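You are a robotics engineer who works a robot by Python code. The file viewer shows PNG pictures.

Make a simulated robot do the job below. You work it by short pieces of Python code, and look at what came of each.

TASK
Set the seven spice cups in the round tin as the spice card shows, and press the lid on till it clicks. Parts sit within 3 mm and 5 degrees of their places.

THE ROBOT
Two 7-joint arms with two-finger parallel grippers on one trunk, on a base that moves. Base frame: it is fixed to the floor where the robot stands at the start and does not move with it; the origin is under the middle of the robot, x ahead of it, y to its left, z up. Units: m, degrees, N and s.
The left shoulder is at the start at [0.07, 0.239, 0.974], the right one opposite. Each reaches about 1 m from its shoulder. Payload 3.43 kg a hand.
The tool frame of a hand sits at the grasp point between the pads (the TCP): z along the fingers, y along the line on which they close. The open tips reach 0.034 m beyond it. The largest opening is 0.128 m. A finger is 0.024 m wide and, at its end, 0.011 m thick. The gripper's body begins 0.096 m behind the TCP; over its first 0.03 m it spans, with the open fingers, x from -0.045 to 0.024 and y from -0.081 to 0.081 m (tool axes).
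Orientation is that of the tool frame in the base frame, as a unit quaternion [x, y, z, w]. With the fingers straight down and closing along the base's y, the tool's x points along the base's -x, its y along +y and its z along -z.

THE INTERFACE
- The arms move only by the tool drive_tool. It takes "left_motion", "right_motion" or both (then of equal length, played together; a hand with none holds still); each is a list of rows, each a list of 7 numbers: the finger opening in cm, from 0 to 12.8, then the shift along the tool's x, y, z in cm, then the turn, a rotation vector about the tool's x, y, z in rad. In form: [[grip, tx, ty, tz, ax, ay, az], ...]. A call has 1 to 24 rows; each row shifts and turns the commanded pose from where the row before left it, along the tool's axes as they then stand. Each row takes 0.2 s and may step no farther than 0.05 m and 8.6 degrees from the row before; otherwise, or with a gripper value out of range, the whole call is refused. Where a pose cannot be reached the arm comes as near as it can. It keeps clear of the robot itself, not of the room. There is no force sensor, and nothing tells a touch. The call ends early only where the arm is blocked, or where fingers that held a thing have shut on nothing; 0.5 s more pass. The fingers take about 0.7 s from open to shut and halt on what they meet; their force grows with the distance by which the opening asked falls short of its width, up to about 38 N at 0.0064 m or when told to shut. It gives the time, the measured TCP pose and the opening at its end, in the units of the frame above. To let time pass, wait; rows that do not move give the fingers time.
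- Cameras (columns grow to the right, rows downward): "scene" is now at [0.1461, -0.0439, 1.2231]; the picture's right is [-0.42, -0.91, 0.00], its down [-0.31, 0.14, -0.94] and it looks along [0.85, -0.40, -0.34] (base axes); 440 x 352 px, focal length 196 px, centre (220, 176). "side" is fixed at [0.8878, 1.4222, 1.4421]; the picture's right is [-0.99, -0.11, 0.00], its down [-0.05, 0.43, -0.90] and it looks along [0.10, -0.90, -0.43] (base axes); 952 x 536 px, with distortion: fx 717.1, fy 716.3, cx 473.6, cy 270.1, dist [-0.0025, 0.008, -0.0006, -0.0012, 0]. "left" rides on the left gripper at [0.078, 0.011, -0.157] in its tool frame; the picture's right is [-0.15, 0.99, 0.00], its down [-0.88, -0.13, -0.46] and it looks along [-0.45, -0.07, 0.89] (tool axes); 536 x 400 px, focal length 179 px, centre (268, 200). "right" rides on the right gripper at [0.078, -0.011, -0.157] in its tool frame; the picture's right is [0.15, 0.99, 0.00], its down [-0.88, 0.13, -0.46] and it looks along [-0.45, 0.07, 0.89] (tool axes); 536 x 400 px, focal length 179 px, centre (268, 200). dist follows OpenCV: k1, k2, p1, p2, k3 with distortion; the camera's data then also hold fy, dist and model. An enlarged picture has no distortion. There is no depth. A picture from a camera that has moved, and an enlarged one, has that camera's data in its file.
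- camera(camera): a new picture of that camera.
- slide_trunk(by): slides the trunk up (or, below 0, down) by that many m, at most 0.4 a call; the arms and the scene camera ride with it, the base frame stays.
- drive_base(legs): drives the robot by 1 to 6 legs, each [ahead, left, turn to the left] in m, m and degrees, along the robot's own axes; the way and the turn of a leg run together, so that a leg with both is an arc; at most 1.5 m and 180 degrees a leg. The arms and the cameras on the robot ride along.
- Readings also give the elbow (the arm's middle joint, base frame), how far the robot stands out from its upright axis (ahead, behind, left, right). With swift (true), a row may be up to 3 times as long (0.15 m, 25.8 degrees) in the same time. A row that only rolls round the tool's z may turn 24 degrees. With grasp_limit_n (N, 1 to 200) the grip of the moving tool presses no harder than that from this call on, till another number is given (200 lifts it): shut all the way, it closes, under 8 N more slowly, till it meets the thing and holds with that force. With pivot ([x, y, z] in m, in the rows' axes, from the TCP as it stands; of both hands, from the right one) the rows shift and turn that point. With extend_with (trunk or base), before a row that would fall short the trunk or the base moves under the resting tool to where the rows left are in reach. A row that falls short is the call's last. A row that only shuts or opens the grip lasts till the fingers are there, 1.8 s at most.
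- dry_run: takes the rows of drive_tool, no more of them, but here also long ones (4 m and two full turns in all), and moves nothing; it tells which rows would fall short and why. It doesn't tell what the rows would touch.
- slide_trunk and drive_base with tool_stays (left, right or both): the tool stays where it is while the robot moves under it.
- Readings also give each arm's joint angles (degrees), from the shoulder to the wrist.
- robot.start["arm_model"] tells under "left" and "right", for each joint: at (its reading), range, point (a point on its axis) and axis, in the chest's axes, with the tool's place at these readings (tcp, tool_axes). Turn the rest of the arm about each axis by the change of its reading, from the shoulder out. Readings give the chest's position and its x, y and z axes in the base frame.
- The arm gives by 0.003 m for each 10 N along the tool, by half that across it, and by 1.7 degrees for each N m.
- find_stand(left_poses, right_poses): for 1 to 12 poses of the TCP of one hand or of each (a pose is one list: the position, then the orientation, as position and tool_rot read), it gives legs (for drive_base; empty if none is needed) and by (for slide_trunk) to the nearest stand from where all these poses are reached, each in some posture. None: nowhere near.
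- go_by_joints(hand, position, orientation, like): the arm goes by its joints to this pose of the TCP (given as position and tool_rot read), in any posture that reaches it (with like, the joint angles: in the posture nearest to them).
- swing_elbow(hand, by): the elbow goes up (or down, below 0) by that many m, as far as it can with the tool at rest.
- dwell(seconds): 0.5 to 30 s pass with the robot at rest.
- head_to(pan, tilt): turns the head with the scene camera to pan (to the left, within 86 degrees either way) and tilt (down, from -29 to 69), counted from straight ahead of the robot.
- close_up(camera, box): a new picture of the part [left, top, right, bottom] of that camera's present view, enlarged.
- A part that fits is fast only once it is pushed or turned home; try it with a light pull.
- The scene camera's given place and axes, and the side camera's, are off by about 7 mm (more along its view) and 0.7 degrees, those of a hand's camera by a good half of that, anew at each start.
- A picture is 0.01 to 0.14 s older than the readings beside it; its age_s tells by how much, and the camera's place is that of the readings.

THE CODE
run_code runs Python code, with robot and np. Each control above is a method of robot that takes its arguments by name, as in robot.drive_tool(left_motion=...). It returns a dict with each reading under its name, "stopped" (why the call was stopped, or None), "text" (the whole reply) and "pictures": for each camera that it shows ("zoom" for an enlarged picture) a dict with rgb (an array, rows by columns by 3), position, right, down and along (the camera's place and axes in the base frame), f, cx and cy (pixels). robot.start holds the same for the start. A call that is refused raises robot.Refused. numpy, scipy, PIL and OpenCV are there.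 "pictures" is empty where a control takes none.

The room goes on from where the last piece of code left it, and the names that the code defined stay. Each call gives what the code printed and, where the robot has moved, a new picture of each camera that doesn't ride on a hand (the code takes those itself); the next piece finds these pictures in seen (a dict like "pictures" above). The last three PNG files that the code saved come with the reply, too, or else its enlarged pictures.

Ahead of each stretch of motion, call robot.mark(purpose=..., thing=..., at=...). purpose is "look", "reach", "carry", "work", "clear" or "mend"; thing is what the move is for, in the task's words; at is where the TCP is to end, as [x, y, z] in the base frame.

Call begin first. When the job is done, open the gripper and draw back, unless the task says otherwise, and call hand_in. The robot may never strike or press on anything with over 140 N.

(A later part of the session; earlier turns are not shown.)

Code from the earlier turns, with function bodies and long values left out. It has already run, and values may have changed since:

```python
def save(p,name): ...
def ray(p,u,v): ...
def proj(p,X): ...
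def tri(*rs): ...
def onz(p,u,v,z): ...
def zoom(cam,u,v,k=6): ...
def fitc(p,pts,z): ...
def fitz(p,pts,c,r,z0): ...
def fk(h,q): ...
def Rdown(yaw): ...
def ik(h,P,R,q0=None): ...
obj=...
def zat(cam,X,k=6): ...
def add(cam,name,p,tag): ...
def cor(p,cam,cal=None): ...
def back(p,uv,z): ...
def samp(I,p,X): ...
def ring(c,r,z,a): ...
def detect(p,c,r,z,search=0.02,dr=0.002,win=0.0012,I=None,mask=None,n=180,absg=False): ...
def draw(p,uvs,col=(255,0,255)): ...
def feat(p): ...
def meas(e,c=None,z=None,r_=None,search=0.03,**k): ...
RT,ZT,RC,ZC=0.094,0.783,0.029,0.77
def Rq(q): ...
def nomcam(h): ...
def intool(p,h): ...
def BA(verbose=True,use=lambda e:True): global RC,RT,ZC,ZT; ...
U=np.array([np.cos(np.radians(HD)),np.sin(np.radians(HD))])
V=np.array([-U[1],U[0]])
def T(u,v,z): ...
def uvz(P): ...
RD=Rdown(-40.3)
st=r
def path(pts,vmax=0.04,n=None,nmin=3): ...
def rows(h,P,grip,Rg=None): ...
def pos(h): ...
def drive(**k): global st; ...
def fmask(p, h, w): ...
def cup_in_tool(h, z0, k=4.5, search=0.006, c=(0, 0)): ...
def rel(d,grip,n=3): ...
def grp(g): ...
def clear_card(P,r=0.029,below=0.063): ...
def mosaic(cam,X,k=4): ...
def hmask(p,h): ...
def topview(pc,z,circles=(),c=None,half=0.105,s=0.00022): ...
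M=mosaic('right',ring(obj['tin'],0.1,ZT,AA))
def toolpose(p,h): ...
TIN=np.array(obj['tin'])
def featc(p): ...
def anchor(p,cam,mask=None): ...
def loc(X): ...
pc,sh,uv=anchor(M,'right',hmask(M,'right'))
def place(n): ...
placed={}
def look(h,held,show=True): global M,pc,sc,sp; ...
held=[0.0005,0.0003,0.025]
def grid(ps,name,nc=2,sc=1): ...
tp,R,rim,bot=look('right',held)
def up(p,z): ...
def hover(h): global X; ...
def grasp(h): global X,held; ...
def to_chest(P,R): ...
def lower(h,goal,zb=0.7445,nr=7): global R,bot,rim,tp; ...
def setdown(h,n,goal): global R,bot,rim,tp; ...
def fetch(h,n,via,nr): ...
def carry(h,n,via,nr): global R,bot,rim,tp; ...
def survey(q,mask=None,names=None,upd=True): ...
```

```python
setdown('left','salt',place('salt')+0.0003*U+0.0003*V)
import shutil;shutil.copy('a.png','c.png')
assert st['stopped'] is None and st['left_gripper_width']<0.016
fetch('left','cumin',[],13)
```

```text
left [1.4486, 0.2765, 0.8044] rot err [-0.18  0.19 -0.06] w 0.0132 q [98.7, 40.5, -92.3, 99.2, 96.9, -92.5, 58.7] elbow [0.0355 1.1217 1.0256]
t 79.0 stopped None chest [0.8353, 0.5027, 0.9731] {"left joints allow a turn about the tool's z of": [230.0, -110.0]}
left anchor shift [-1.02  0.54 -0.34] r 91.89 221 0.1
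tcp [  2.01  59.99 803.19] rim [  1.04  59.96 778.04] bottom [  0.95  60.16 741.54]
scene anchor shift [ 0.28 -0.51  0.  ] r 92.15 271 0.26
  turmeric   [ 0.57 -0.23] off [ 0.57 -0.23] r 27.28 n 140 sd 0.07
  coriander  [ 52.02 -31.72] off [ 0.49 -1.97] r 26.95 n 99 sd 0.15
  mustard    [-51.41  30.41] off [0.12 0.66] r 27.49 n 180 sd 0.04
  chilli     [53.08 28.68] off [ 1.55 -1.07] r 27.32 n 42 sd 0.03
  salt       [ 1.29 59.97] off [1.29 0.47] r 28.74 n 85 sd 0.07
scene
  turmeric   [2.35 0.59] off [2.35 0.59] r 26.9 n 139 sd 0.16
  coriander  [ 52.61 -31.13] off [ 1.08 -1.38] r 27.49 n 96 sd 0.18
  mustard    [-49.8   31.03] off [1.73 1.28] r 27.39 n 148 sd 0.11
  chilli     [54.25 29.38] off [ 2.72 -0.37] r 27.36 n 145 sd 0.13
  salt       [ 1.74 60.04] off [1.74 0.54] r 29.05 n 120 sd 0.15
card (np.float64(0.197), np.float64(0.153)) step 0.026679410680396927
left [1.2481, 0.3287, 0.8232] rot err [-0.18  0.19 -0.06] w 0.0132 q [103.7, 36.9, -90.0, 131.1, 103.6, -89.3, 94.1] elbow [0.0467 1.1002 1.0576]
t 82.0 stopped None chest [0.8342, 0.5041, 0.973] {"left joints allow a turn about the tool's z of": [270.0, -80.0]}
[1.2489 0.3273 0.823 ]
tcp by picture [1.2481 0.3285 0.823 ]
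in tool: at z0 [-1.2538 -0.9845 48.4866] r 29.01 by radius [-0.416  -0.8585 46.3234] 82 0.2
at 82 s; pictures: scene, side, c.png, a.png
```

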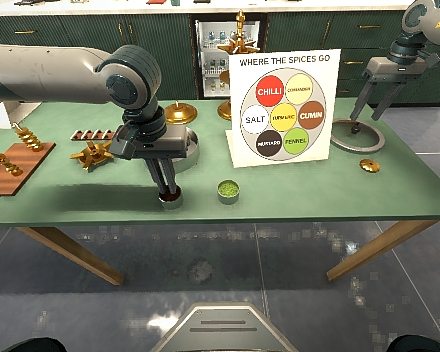

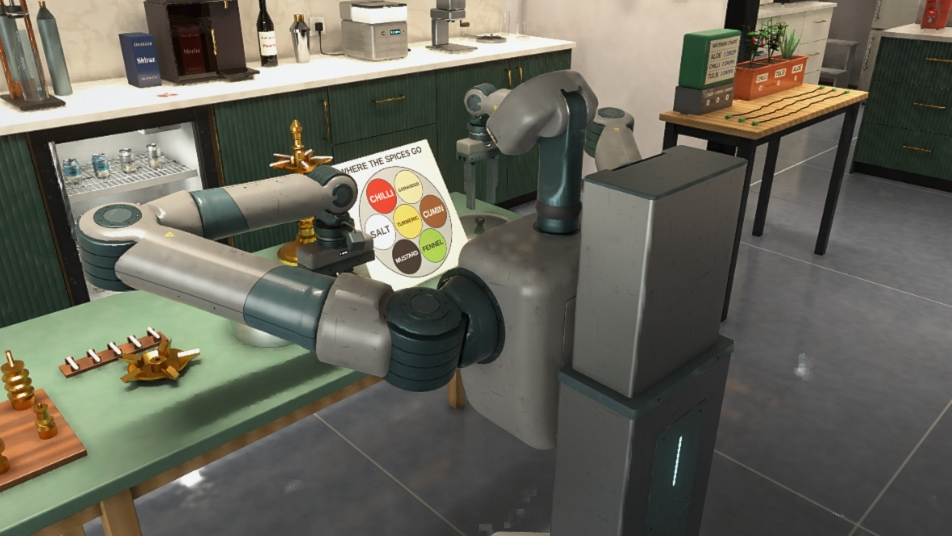

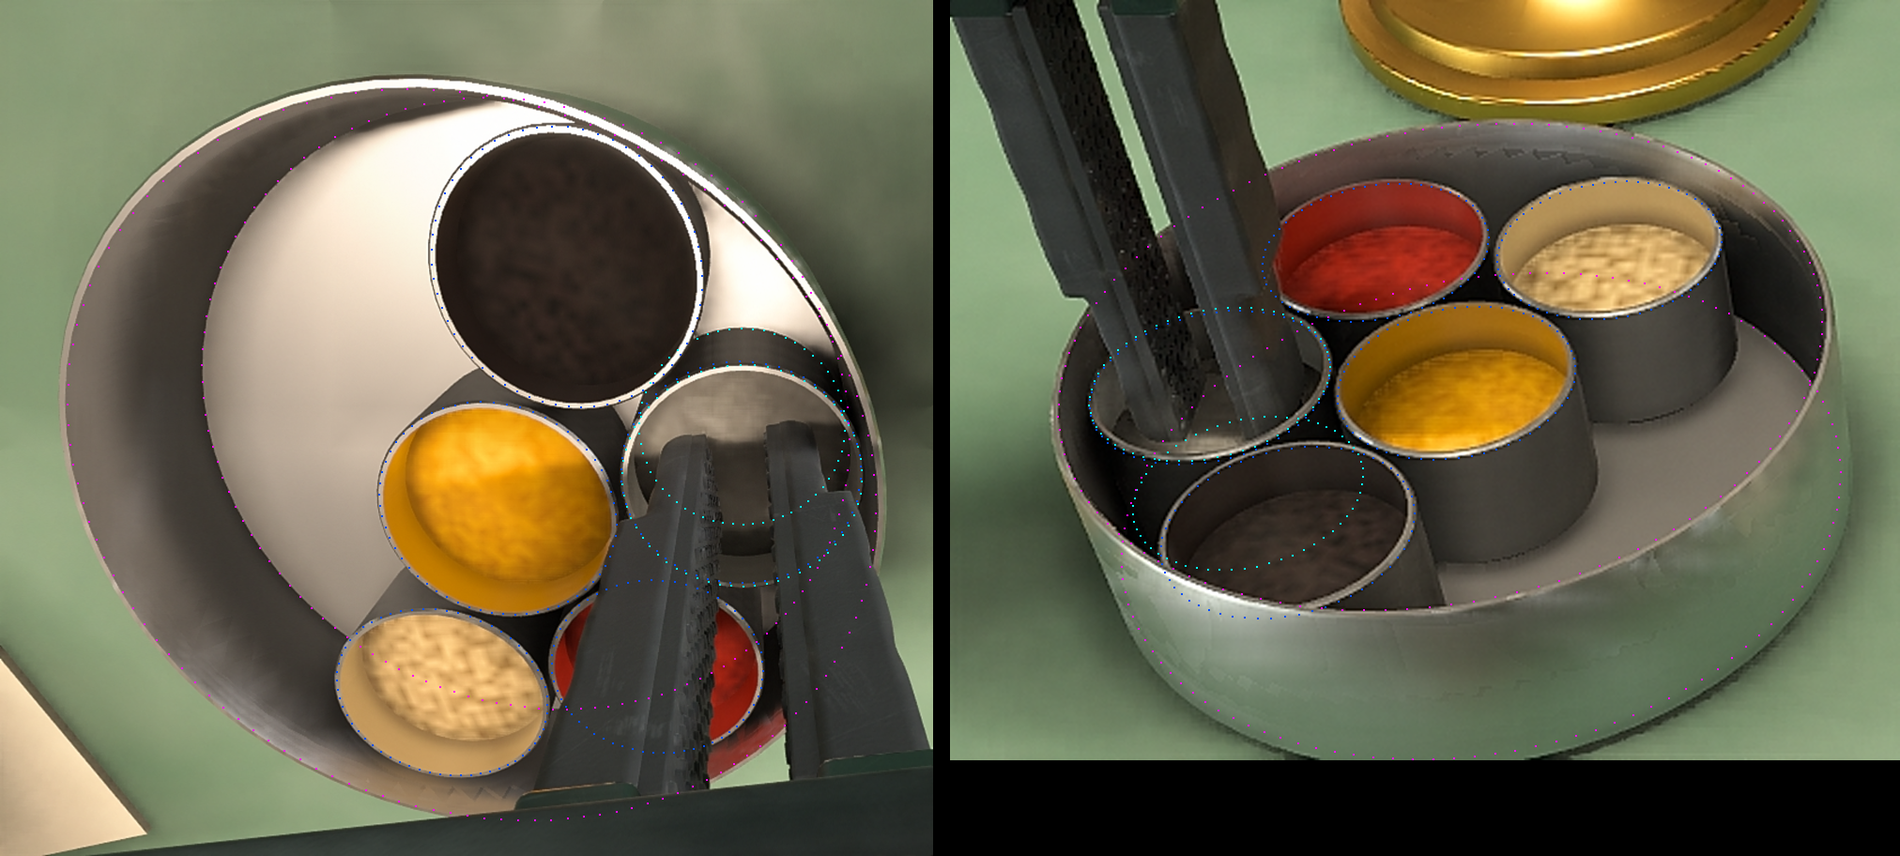

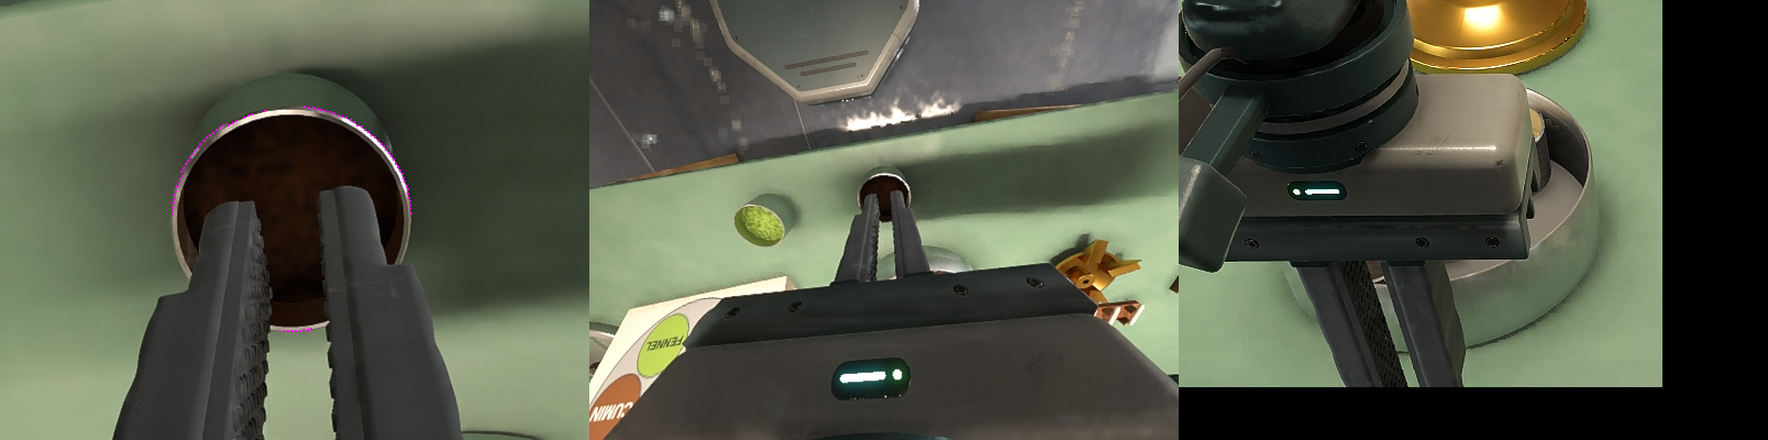

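```python
placed['salt']=TIN+0.001*U+0.060*V
grasp('left')
carry('left','cumin',[],12)
survey(pc,hmask(M,'left'))
```

```text
left [1.2494, 0.3273, 0.8023] rot err [-0.65  0.24 -0.17] w 0.026 q [101.5, 36.6, -91.4, 131.4, 100.6, -88.5, 94.6] elbow [0.0479 1.097  1.0457]
t 83.1 stopped None chest [0.8336, 0.5039, 0.9728] {"left joints allow a turn about the tool's z of": [270.0, -80.0]}
in tool: at z0 [-0.1717  0.0067 27.3491] r 28.97 by radius [ 0.5479  0.1071 25.6634] 55 0.09
card (np.float64(0.105), np.float64(0.047)) step 0.027135797524539557
left [1.3705, 0.1862, 0.8551] rot err [ 0.15  0.07 -0.06] w 0.0259 q [102.1, 26.7, -89.4, 94.2, 101.1, -95.0, 68.0] elbow [0.079  1.0323 1.0563]
t 86.3 stopped None chest [0.8357, 0.504, 0.9736] {"left joints allow a turn about the tool's z of": [240.0, -110.0]}
left anchor shift [0.88 0.4  0.67] r 91.42 274 0.18
tcp [  0.18 -60.26 855.45] rim [  0.41 -60.32 828.1 ] bottom [  0.48 -60.4  791.6 ]
scene anchor shift [ 0.13 -0.33  0.  ] r 92.33 269 0.27
goal [ -0.  -59.5]
  turmeric   [0.68 0.9 ] off [0.68 0.9 ] r 27.42 n 151 sd 0.05
   coriander hidden
  mustard    [-51.36  31.56] off [0.17 1.81] r 27.42 n 180 sd 0.04
  chilli     [53.   29.62] off [ 1.47 -0.13] r 27.39 n 156 sd 0.05
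  salt       [ 0.77 60.61] off [0.77 1.11] r 28.98 n 129 sd 0.16
at 86 s; pictures: scene, side, b.png, a.png
```

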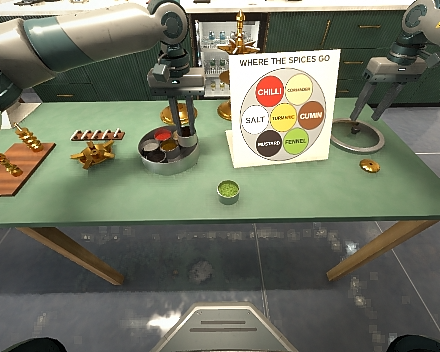

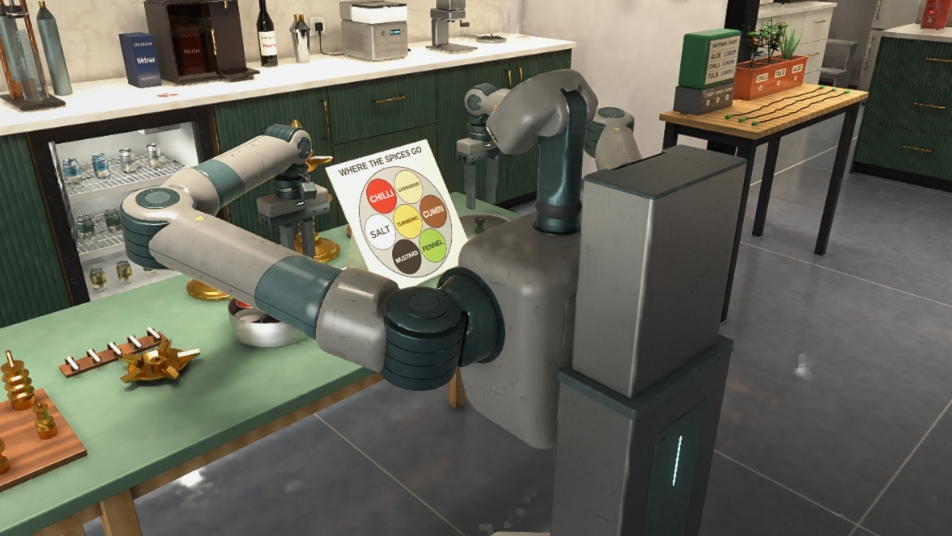

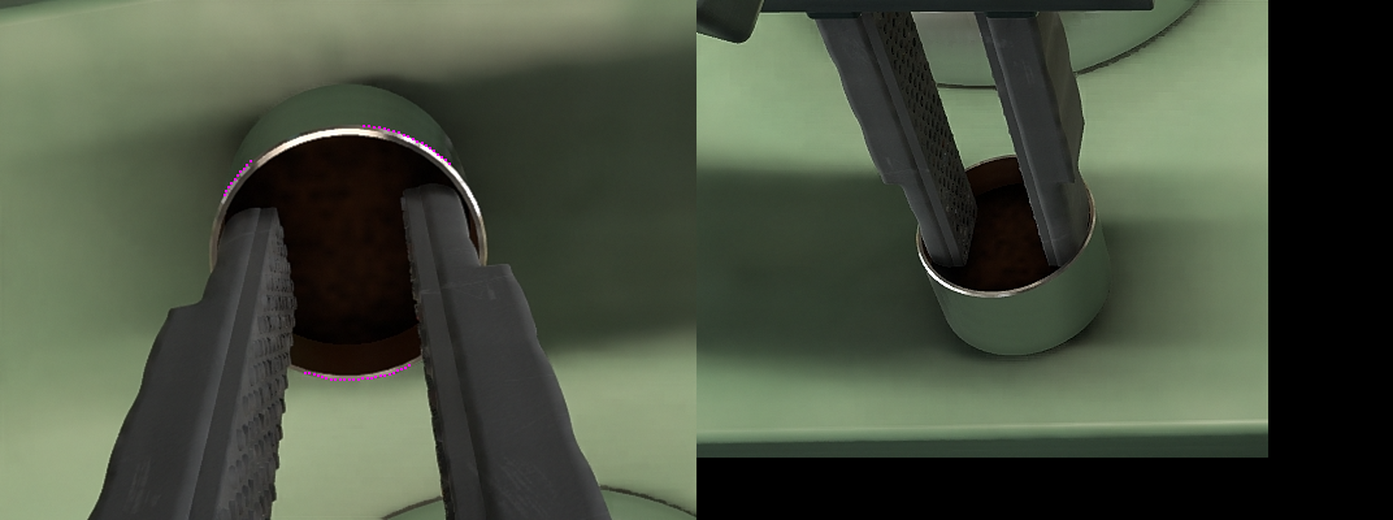

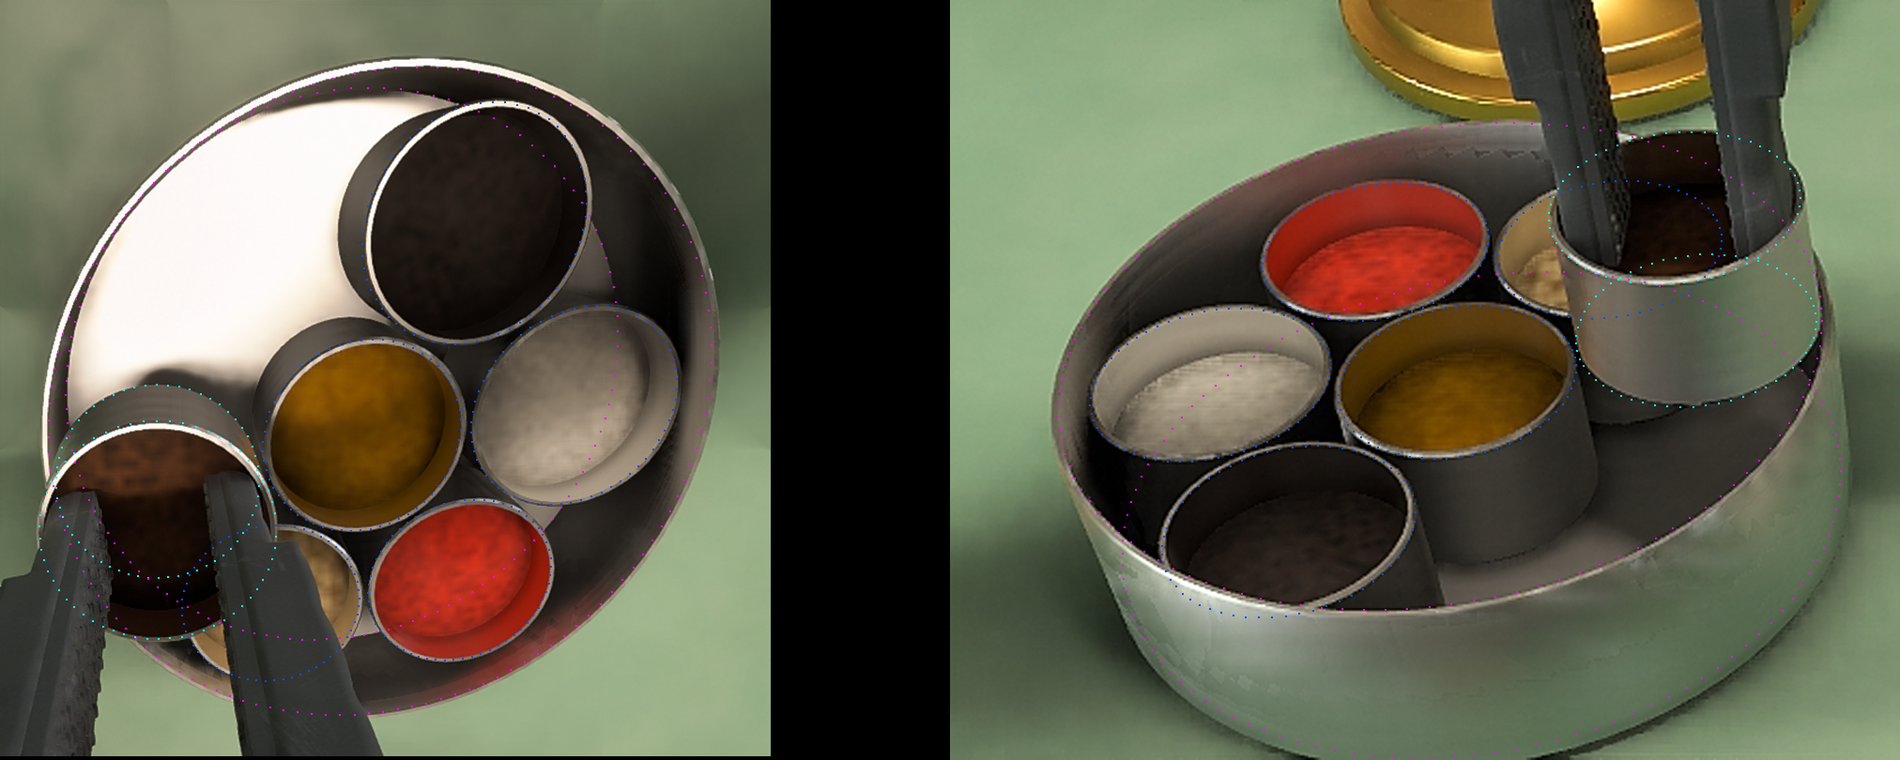

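```python
ZS=0.7793
lower('left',place('cumin')-0.0006*U+0.0002*V,zb=0.7455);survey(pc,hmask(M,'left'))
```

```text
left [1.3711, 0.1879, 0.8108] rot err [ 0.15  0.07 -0.06] w 0.0259 q [99.1, 27.4, -91.6, 96.3, 98.1, -91.4, 68.9] elbow [0.0816 1.0382 1.0327]
t 88.1 stopped None chest [0.8359, 0.5039, 0.9735] {"left joints allow a turn about the tool's z of": [240.0, -100.0]}
left anchor shift [ 1.11  1.04 -0.61] r 92.02 255 0.2
tcp [ -1.77 -59.01 810.45] rim [ -1.56 -59.11 783.1 ] bottom [ -1.51 -59.25 746.6 ]
scene anchor shift [ 0.14 -0.14  0.  ] r 92.41 254 0.25
goal [ -0.6 -59.3]
  turmeric   [0.31 0.63] off [0.31 0.63] r 27.29 n 135 sd 0.04
  coriander  [ 51.69 -30.59] off [ 0.16 -0.84] r 27.35 n 48 sd 0.06
  mustard    [-51.49  31.18] off [0.04 1.43] r 27.34 n 180 sd 0.04
  chilli     [52.33 29.19] off [ 0.8  -0.56] r 27.24 n 147 sd 0.05
  salt       [ 0.56 60.03] off [0.56 0.53] r 28.98 n 165 sd 0.13
at 88 s; pictures: scene, side, a.png
```

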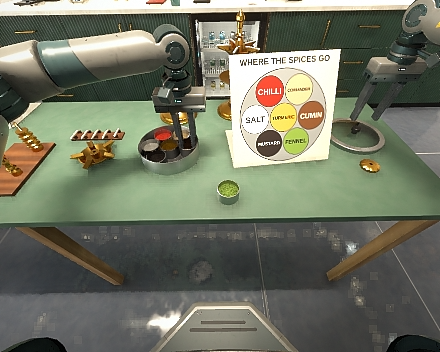

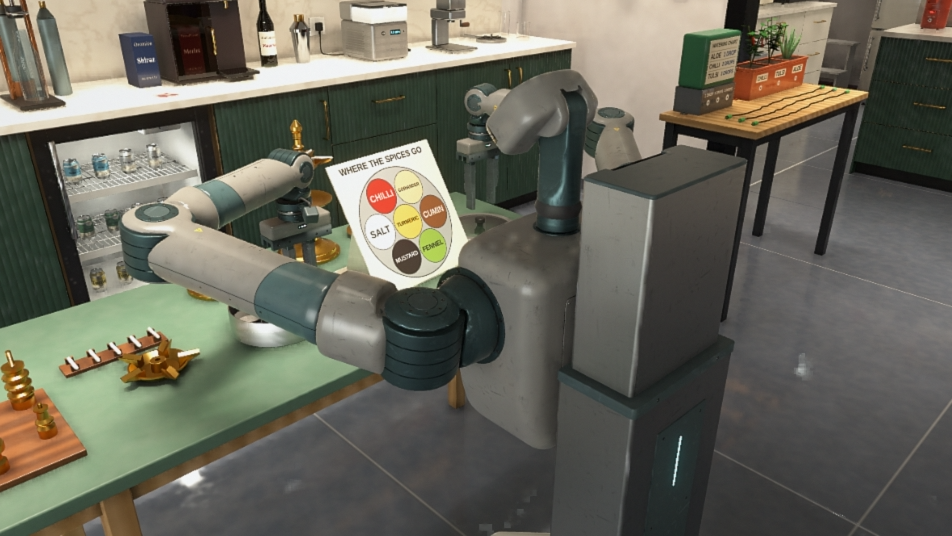

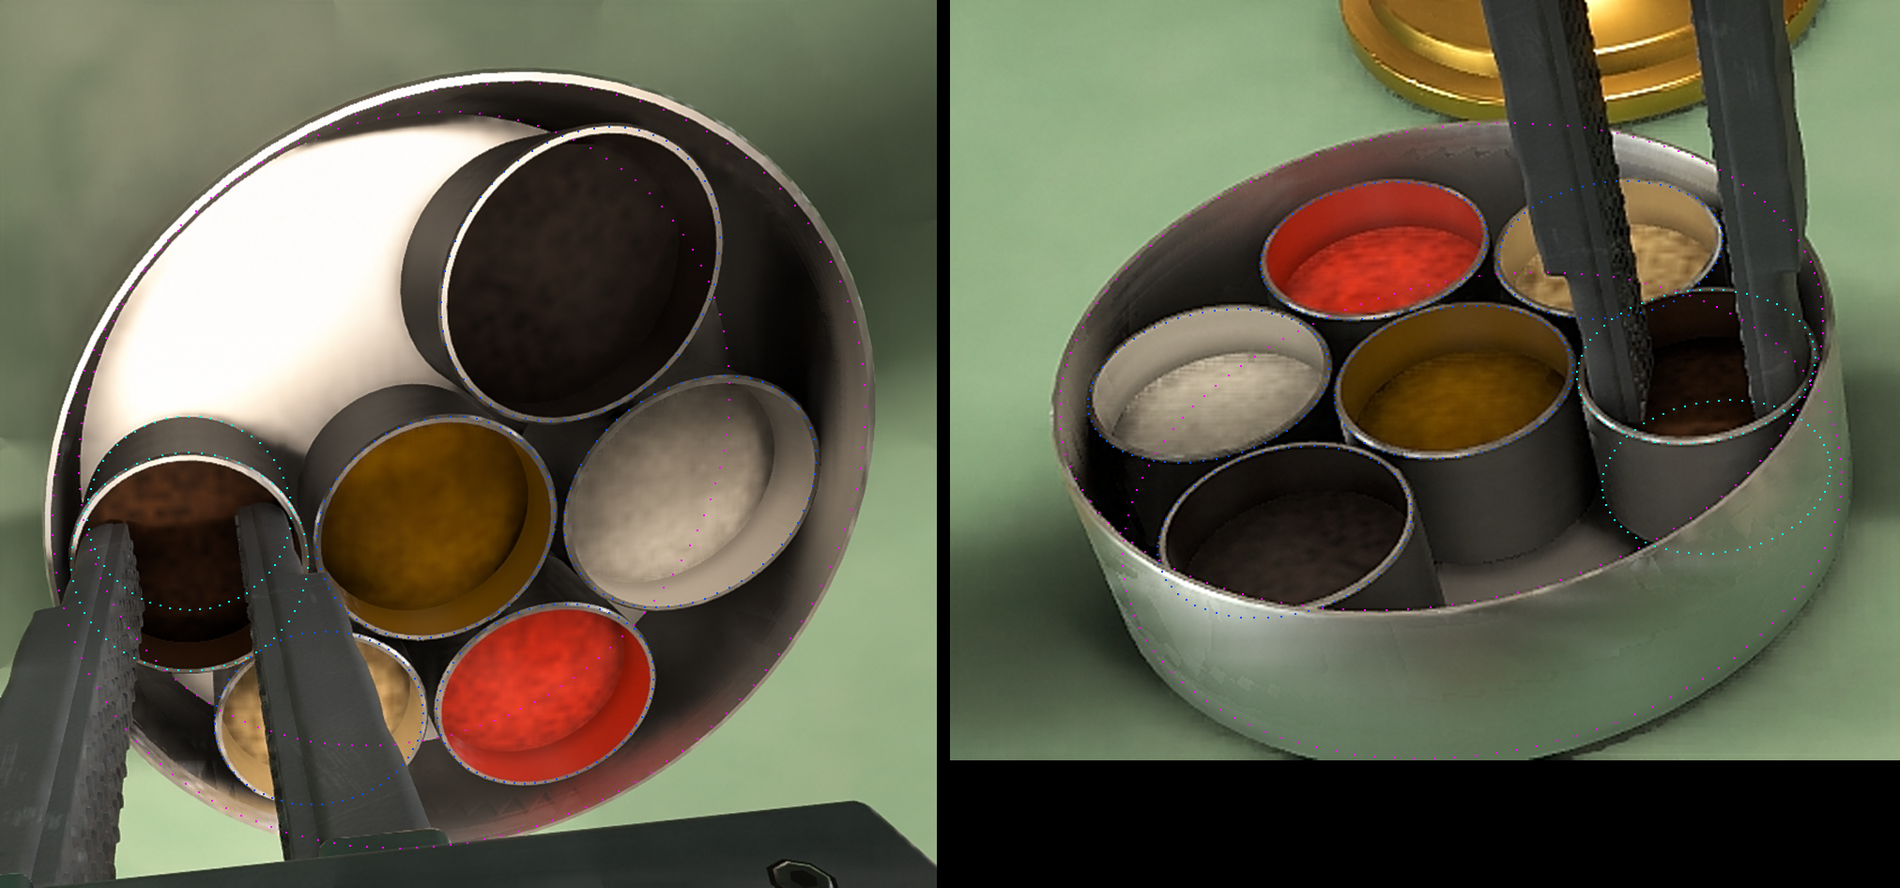

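```python
setdown('left','cumin',place('cumin')-0.0007*U-0.0001*V)
shutil.copy('a.png','c.png')
assert st['stopped'] is None and st['left_gripper_width']<0.016
fetch('left','fennel',[T(0.13,0.70,0.867)],13)
```

```text
left [1.3708, 0.1875, 0.8068] rot err [ 0.22 -0.08  0.3 ] w 0.013 q [98.5, 27.4, -91.6, 96.3, 97.5, -91.1, 68.5] elbow [0.0846 1.0352 1.031 ]
t 90.2 stopped None chest [0.8358, 0.504, 0.9735] {"left joints allow a turn about the tool's z of": [240.0, -100.0]}
left anchor shift [ 0.45 -0.39 -0.32] r 91.88 236 0.2
tcp [ -0.41 -59.52 805.29] rim [ -0.18 -59.63 777.94] bottom [ -0.1  -59.79 741.44]
scene anchor shift [ 0.13 -0.64  0.  ] r 92.12 269 0.26
  turmeric   [0.35 0.57] off [0.35 0.57] r 27.3 n 158 sd 0.05
  coriander  [ 52.05 -31.12] off [ 0.52 -1.37] r 27.98 n 42 sd 0.06
  mustard    [-51.5   31.08] off [0.03 1.33] r 27.37 n 180 sd 0.04
  chilli     [52.27 29.2 ] off [ 0.74 -0.55] r 27.24 n 180 sd 0.06
  salt       [ 0.51 60.01] off [0.51 0.51] r 28.98 n 165 sd 0.12
  cumin      [  0.28 -59.64] off [ 0.28 -0.14] r 27.26 n 66 sd 0.04
scene
  turmeric   [ 0.48 -0.12] off [ 0.48 -0.12] r 27.29 n 178 sd 0.12
  coriander  [ 49.91 -31.66] off [-1.62 -1.91] r 26.93 n 72 sd 0.2
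  mustard    [-51.26  30.19] off [0.27 0.44] r 27.28 n 150 sd 0.12
  chilli     [52.44 28.51] off [ 0.91 -1.24] r 27.23 n 139 sd 0.13
  salt       [ 0.04 58.79] off [ 0.04 -0.71] r 28.7 n 107 sd 0.15
  cumin      [  0.29 -60.22] off [ 0.29 -0.72] r 27.25 n 143 sd 0.13
card (np.float64(0.102), np.float64(0.042)) step 0.028338872783154327
left [1.1604, 0.2052, 0.8201] rot err [-0.18  0.19  0.2 ] w 0.013 q [102.9, 14.9, -89.9, 117.2, 102.6, -87.3, 101.8] elbow [0.1063 0.9496 1.0679]
t 93.2 stopped None chest [0.8342, 0.5039, 0.9733] {"left joints allow a turn about the tool's z of": [270.0, -70.0]}
[1.1625 0.205  0.823 ]
tcp by picture [1.1613 0.2034 0.8218]
in tool: at z0 [-0.8831  2.3052 46.3243] r 29.18 by radius [ 0.3827  2.4426 43.076 ] 68 0.15
at 93 s; pictures: scene, side, c.png, a.png
```

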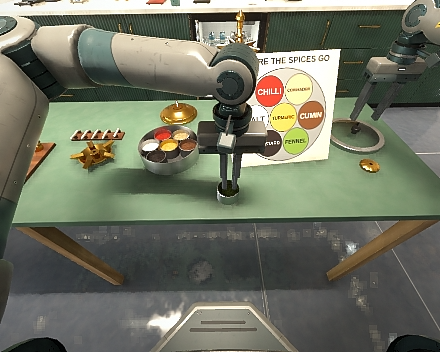

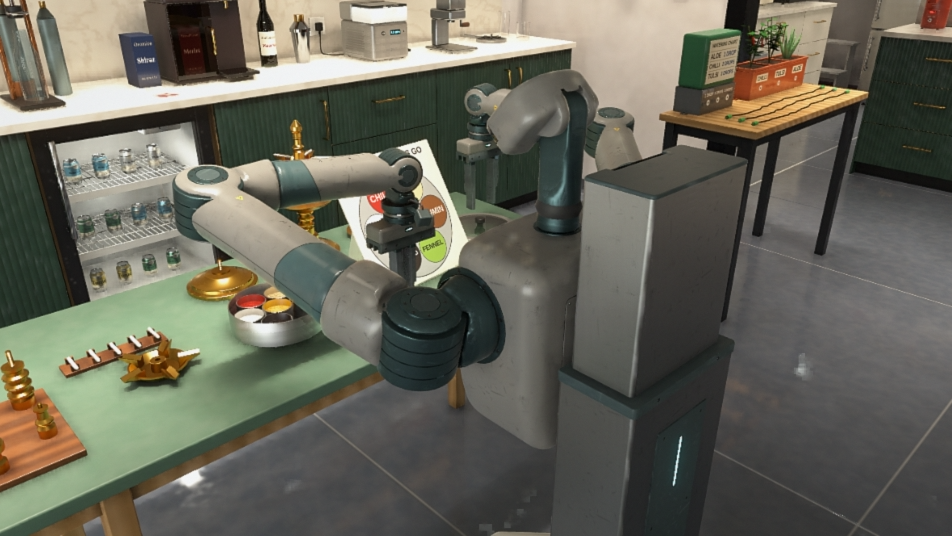

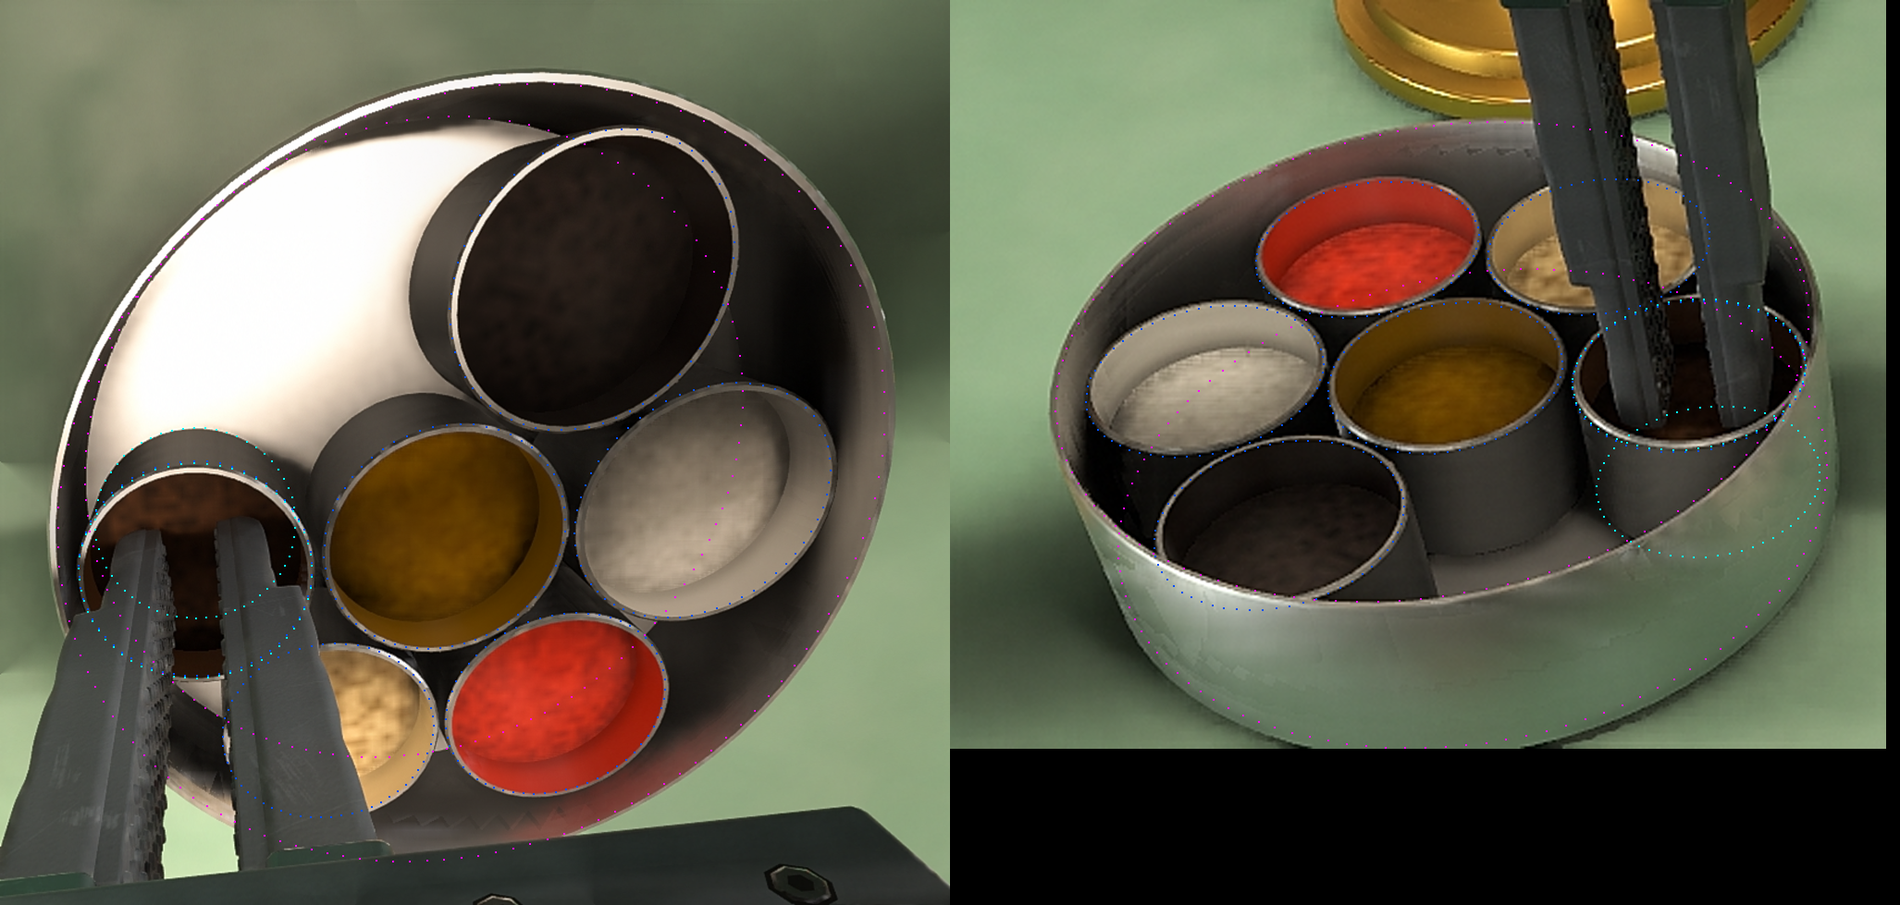

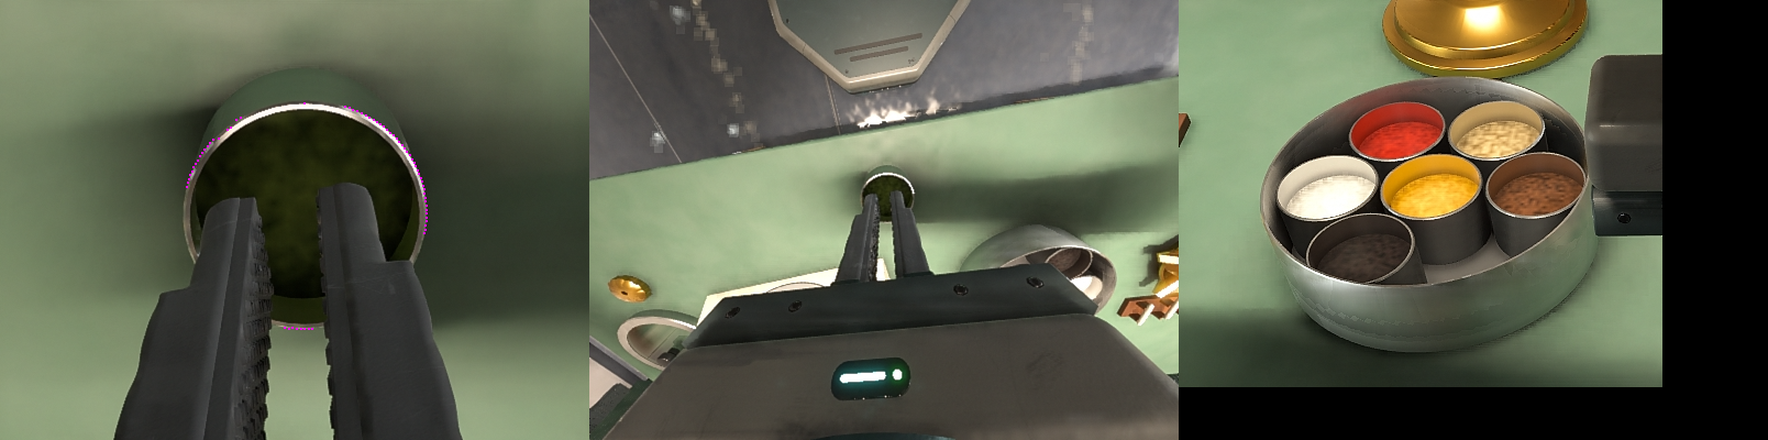

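```python
placed['cumin']=TIN+0.0002*U-0.0599*V
def carry(h,n,via,nr):
    global tp,R,rim,bot
    assert 0.0235<st[h+'_gripper_width']<0.0268 and np.linalg.norm(held[:2])<0.002 and 0.021<held[2]<0.0278,'grip?'
    p0=pos(h);tg=np.r_[place(n),0.863]
    P=path([p0,up(p0,0.82),up(p0,0.884),*via,up(tg,0.886),tg],n=nr);print('card',clear_card(P),'step',np.linalg.norm(np.diff(P,axis=0),axis=1).max())
    m=rows(h,P,2.8,RD);d=robot.dry_run(**{h+'_motion':m})
    assert 'every row' in d['text'] and min(clear_card(P))>0.025,d['text']
    robot.mark(purpose='carry',thing=n+' cup',at=[*map(float,place(n)),0.803])
    drive(**{h+'_motion':m})
    tp,R,rim,bot=look(h,held);print('goal',loc(place(n)))
grasp('left')
carry('left','fennel',[],12)
survey(pc,hmask(M,'left'))
```

```text
left [1.1629, 0.2055, 0.8031] rot err [ 0.12  0.32 -0.06] w 0.025 q [101.9, 15.3, -91.9, 117.8, 100.7, -85.7, 101.9] elbow [0.1029 0.9477 1.0617]
t 94.4 stopped None chest [0.8326, 0.5043, 0.9739] {"left joints allow a turn about the tool's z of": [270.0, -70.0]}
in tool: at z0 [ 0.7174 -0.2741 28.9487] r 29.15 by radius [ 1.8953 -0.1034 26.1319] 54 0.14
Traceback (most recent call last):
  File "code48", line 14, in <module>
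    carry('left','fennel',[],12)
    ~~~~~^^^^^^^^^^^^^^^^^^^^^^^
  File "code48", line 5, in carry
    assert 0.0235<st[h+'_gripper_width']<0.0268 and np.linalg.norm(held[:2])<0.002 and 0.021<held[2]<0.0278,'grip?'
           ^^^^^^^^^^^^^^^^^^^^^^^^^^^^^^^^^^^^^^^^^^^^^^^^^^^^^^^^^^^^^^^^^^^^^^^^^^^^^^^^^^^^^^^^^^^^^^^^
AssertionError: grip?
at 94 s; pictures: scene, side, b.png
```

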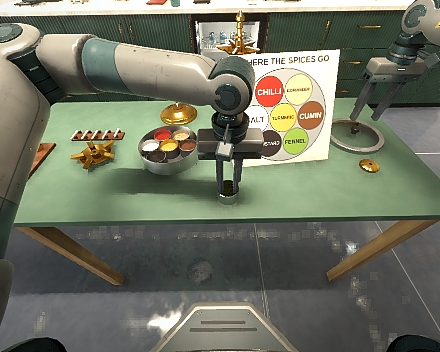

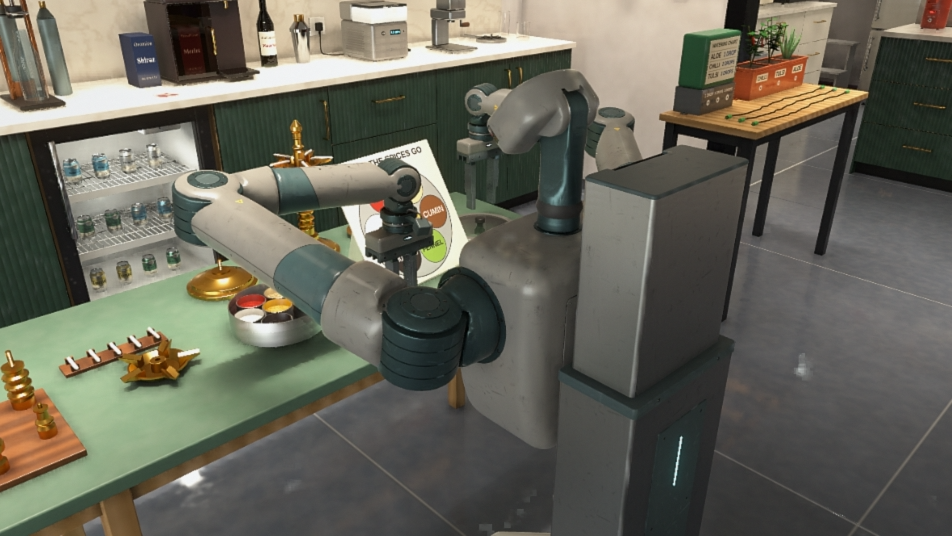

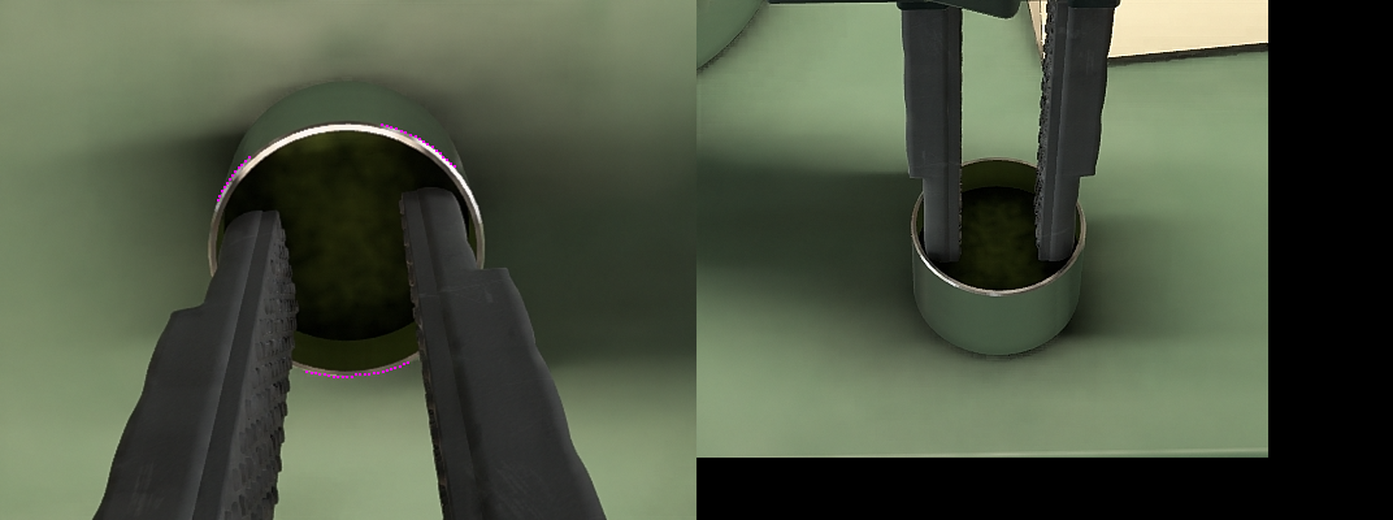

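```python
robot.mark(purpose='mend',thing='fennel cup',at=[*map(float,obj['fennel']),0.799])
drive(left_motion=grp(2.0)+[[2.0,0.04,0,0.03,0,0,0],[2.0,0.03,0,0.02,0,0,0]]+grp(2.0)+grp(2.8),grasp_limit_n=12)
h='left';p0=robot.camera(camera=h)['pictures'][h];tp,R=toolpose(p0,h);z=(tp[2]+pos(h)[2])/2
X,p,uv=cup_in_tool(h,z-ZC,k=4);held=X.copy()
grid([draw(p,uv),zat('scene',up(tp,0.78))],'b.png',nc=2,sc=1.3)
carry('left','fennel',[],12)
survey(pc,hmask(M,'left'))
```

```text
left [1.1642, 0.2067, 0.801] rot err [-0.14  0.29  0.05] w 0.0258 q [101.7, 15.3, -92.2, 118.0, 100.5, -85.7, 102.0] elbow [0.1023 0.9512 1.0587]
t 95.9 stopped None chest [0.8331, 0.504, 0.9737] {"left joints allow a turn about the tool's z of": [270.0, -70.0]}
in tool: at z0 [-1.0351 -0.3174 26.1949] r 29.34 by radius [ 0.6436 -0.0787 22.3312] 48 0.19
card (np.float64(0.082), np.float64(0.097)) step 0.027869650568565326
left [1.3491, 0.2422, 0.8611] rot err [-0.15 -0.07 -0.06] w 0.0257 q [103.6, 33.0, -89.0, 105.9, 102.9, -94.9, 73.5] elbow [0.0589 1.076  1.0647]
t 98.9 stopped None chest [0.8355, 0.5028, 0.9731] {"left joints allow a turn about the tool's z of": [240.0, -100.0]}
left anchor shift [ 0.6   1.01 -0.48] r 91.9 177 0.13
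tcp [-51.12 -30.23 861.06] rim [-49.97 -30.51 834.87] bottom [-49.8  -30.46 798.37]
scene anchor shift [ 0.22 -0.55  0.  ] r 92.17 271 0.24
goal [-51.53 -29.75]
   turmeric hidden
  coriander  [ 51.42 -30.6 ] off [-0.11 -0.85] r 27.33 n 98 sd 0.13
  mustard    [-51.51  30.99] off [0.02 1.24] r 27.22 n 161 sd 0.06
  chilli     [52.11 29.29] off [ 0.58 -0.46] r 27.0 n 37 sd 0.04
  salt       [ 0.41 60.06] off [0.41 0.56] r 29.02 n 149 sd 0.13
   cumin hidden
at 99 s; pictures: scene, side, b.png, a.png
```

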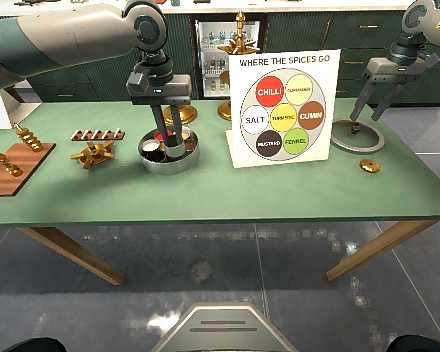

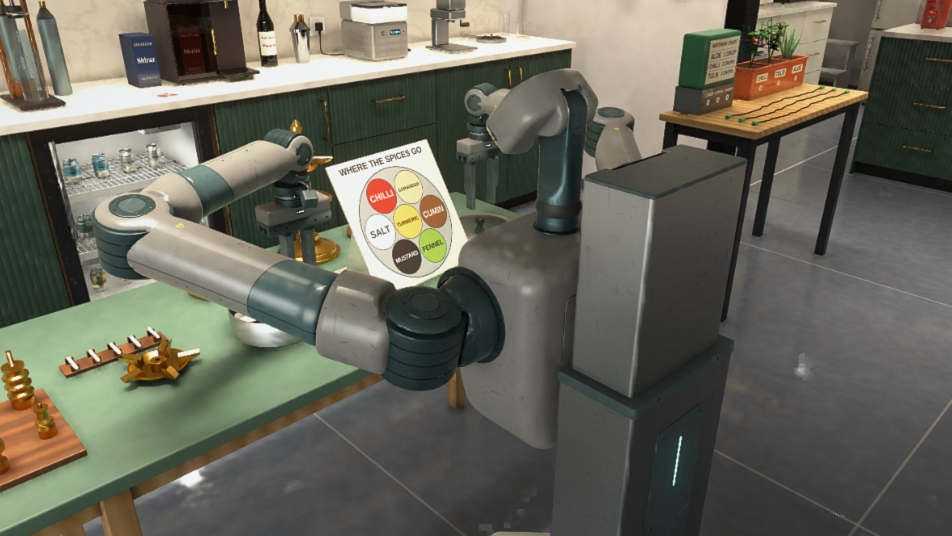

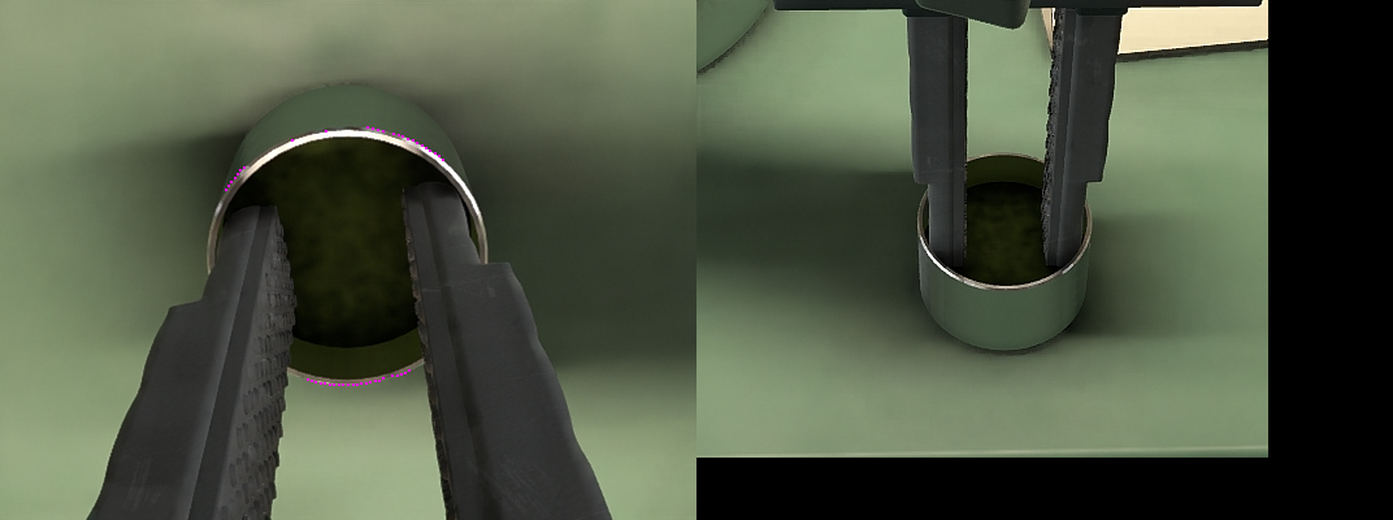

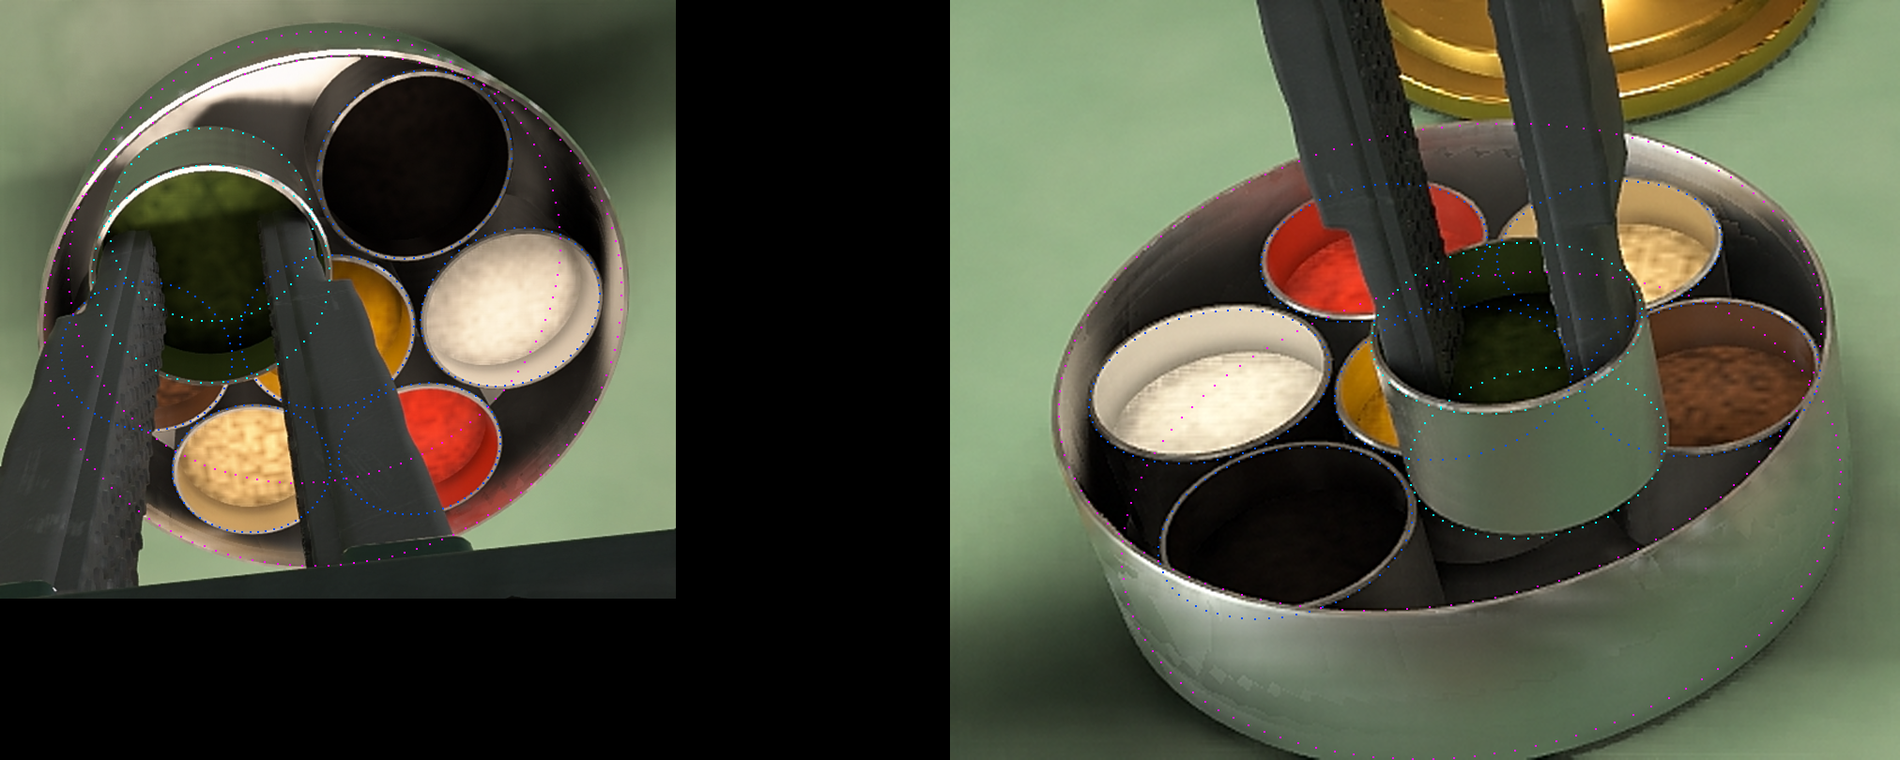

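```python
lower('left',place('fennel')+0.0006*U+0.0003*V,zb=0.7455);survey(pc,hmask(M,'left'),upd=False)
```

```text
left [1.3509, 0.2443, 0.8084] rot err [-0.11  0.04 -0.06] w 0.0257 q [99.0, 33.7, -90.8, 108.2, 98.0, -91.6, 74.5] elbow [0.0668 1.0769 1.0331]
t 100.8 stopped None chest [0.8356, 0.5028, 0.9731] {"left joints allow a turn about the tool's z of": [240.0, -100.0]}
left anchor shift [-0.38  0.22  1.  ] r 91.16 126 0.16
tcp [-52.37 -28.69 808.35] rim [-51.25 -28.97 782.15] bottom [-51.13 -28.91 745.65]
scene anchor shift [ 0.4  -0.64  0.  ] r 92.16 254 0.25
goal [-50.93 -29.45]
  turmeric   [0.18 0.05] off [0.18 0.05] r 26.75 n 46 sd 0.11
   coriander hidden
  mustard    [-51.52  31.02] off [0.01 1.27] r 27.28 n 136 sd 0.05
   chilli hidden
  salt       [ 0.34 60.06] off [0.34 0.56] r 29.06 n 146 sd 0.11
  cumin      [ -0.01 -59.61] off [-0.01 -0.11] r 27.2 n 69 sd 0.04
at 101 s; pictures: scene, side, a.png
```

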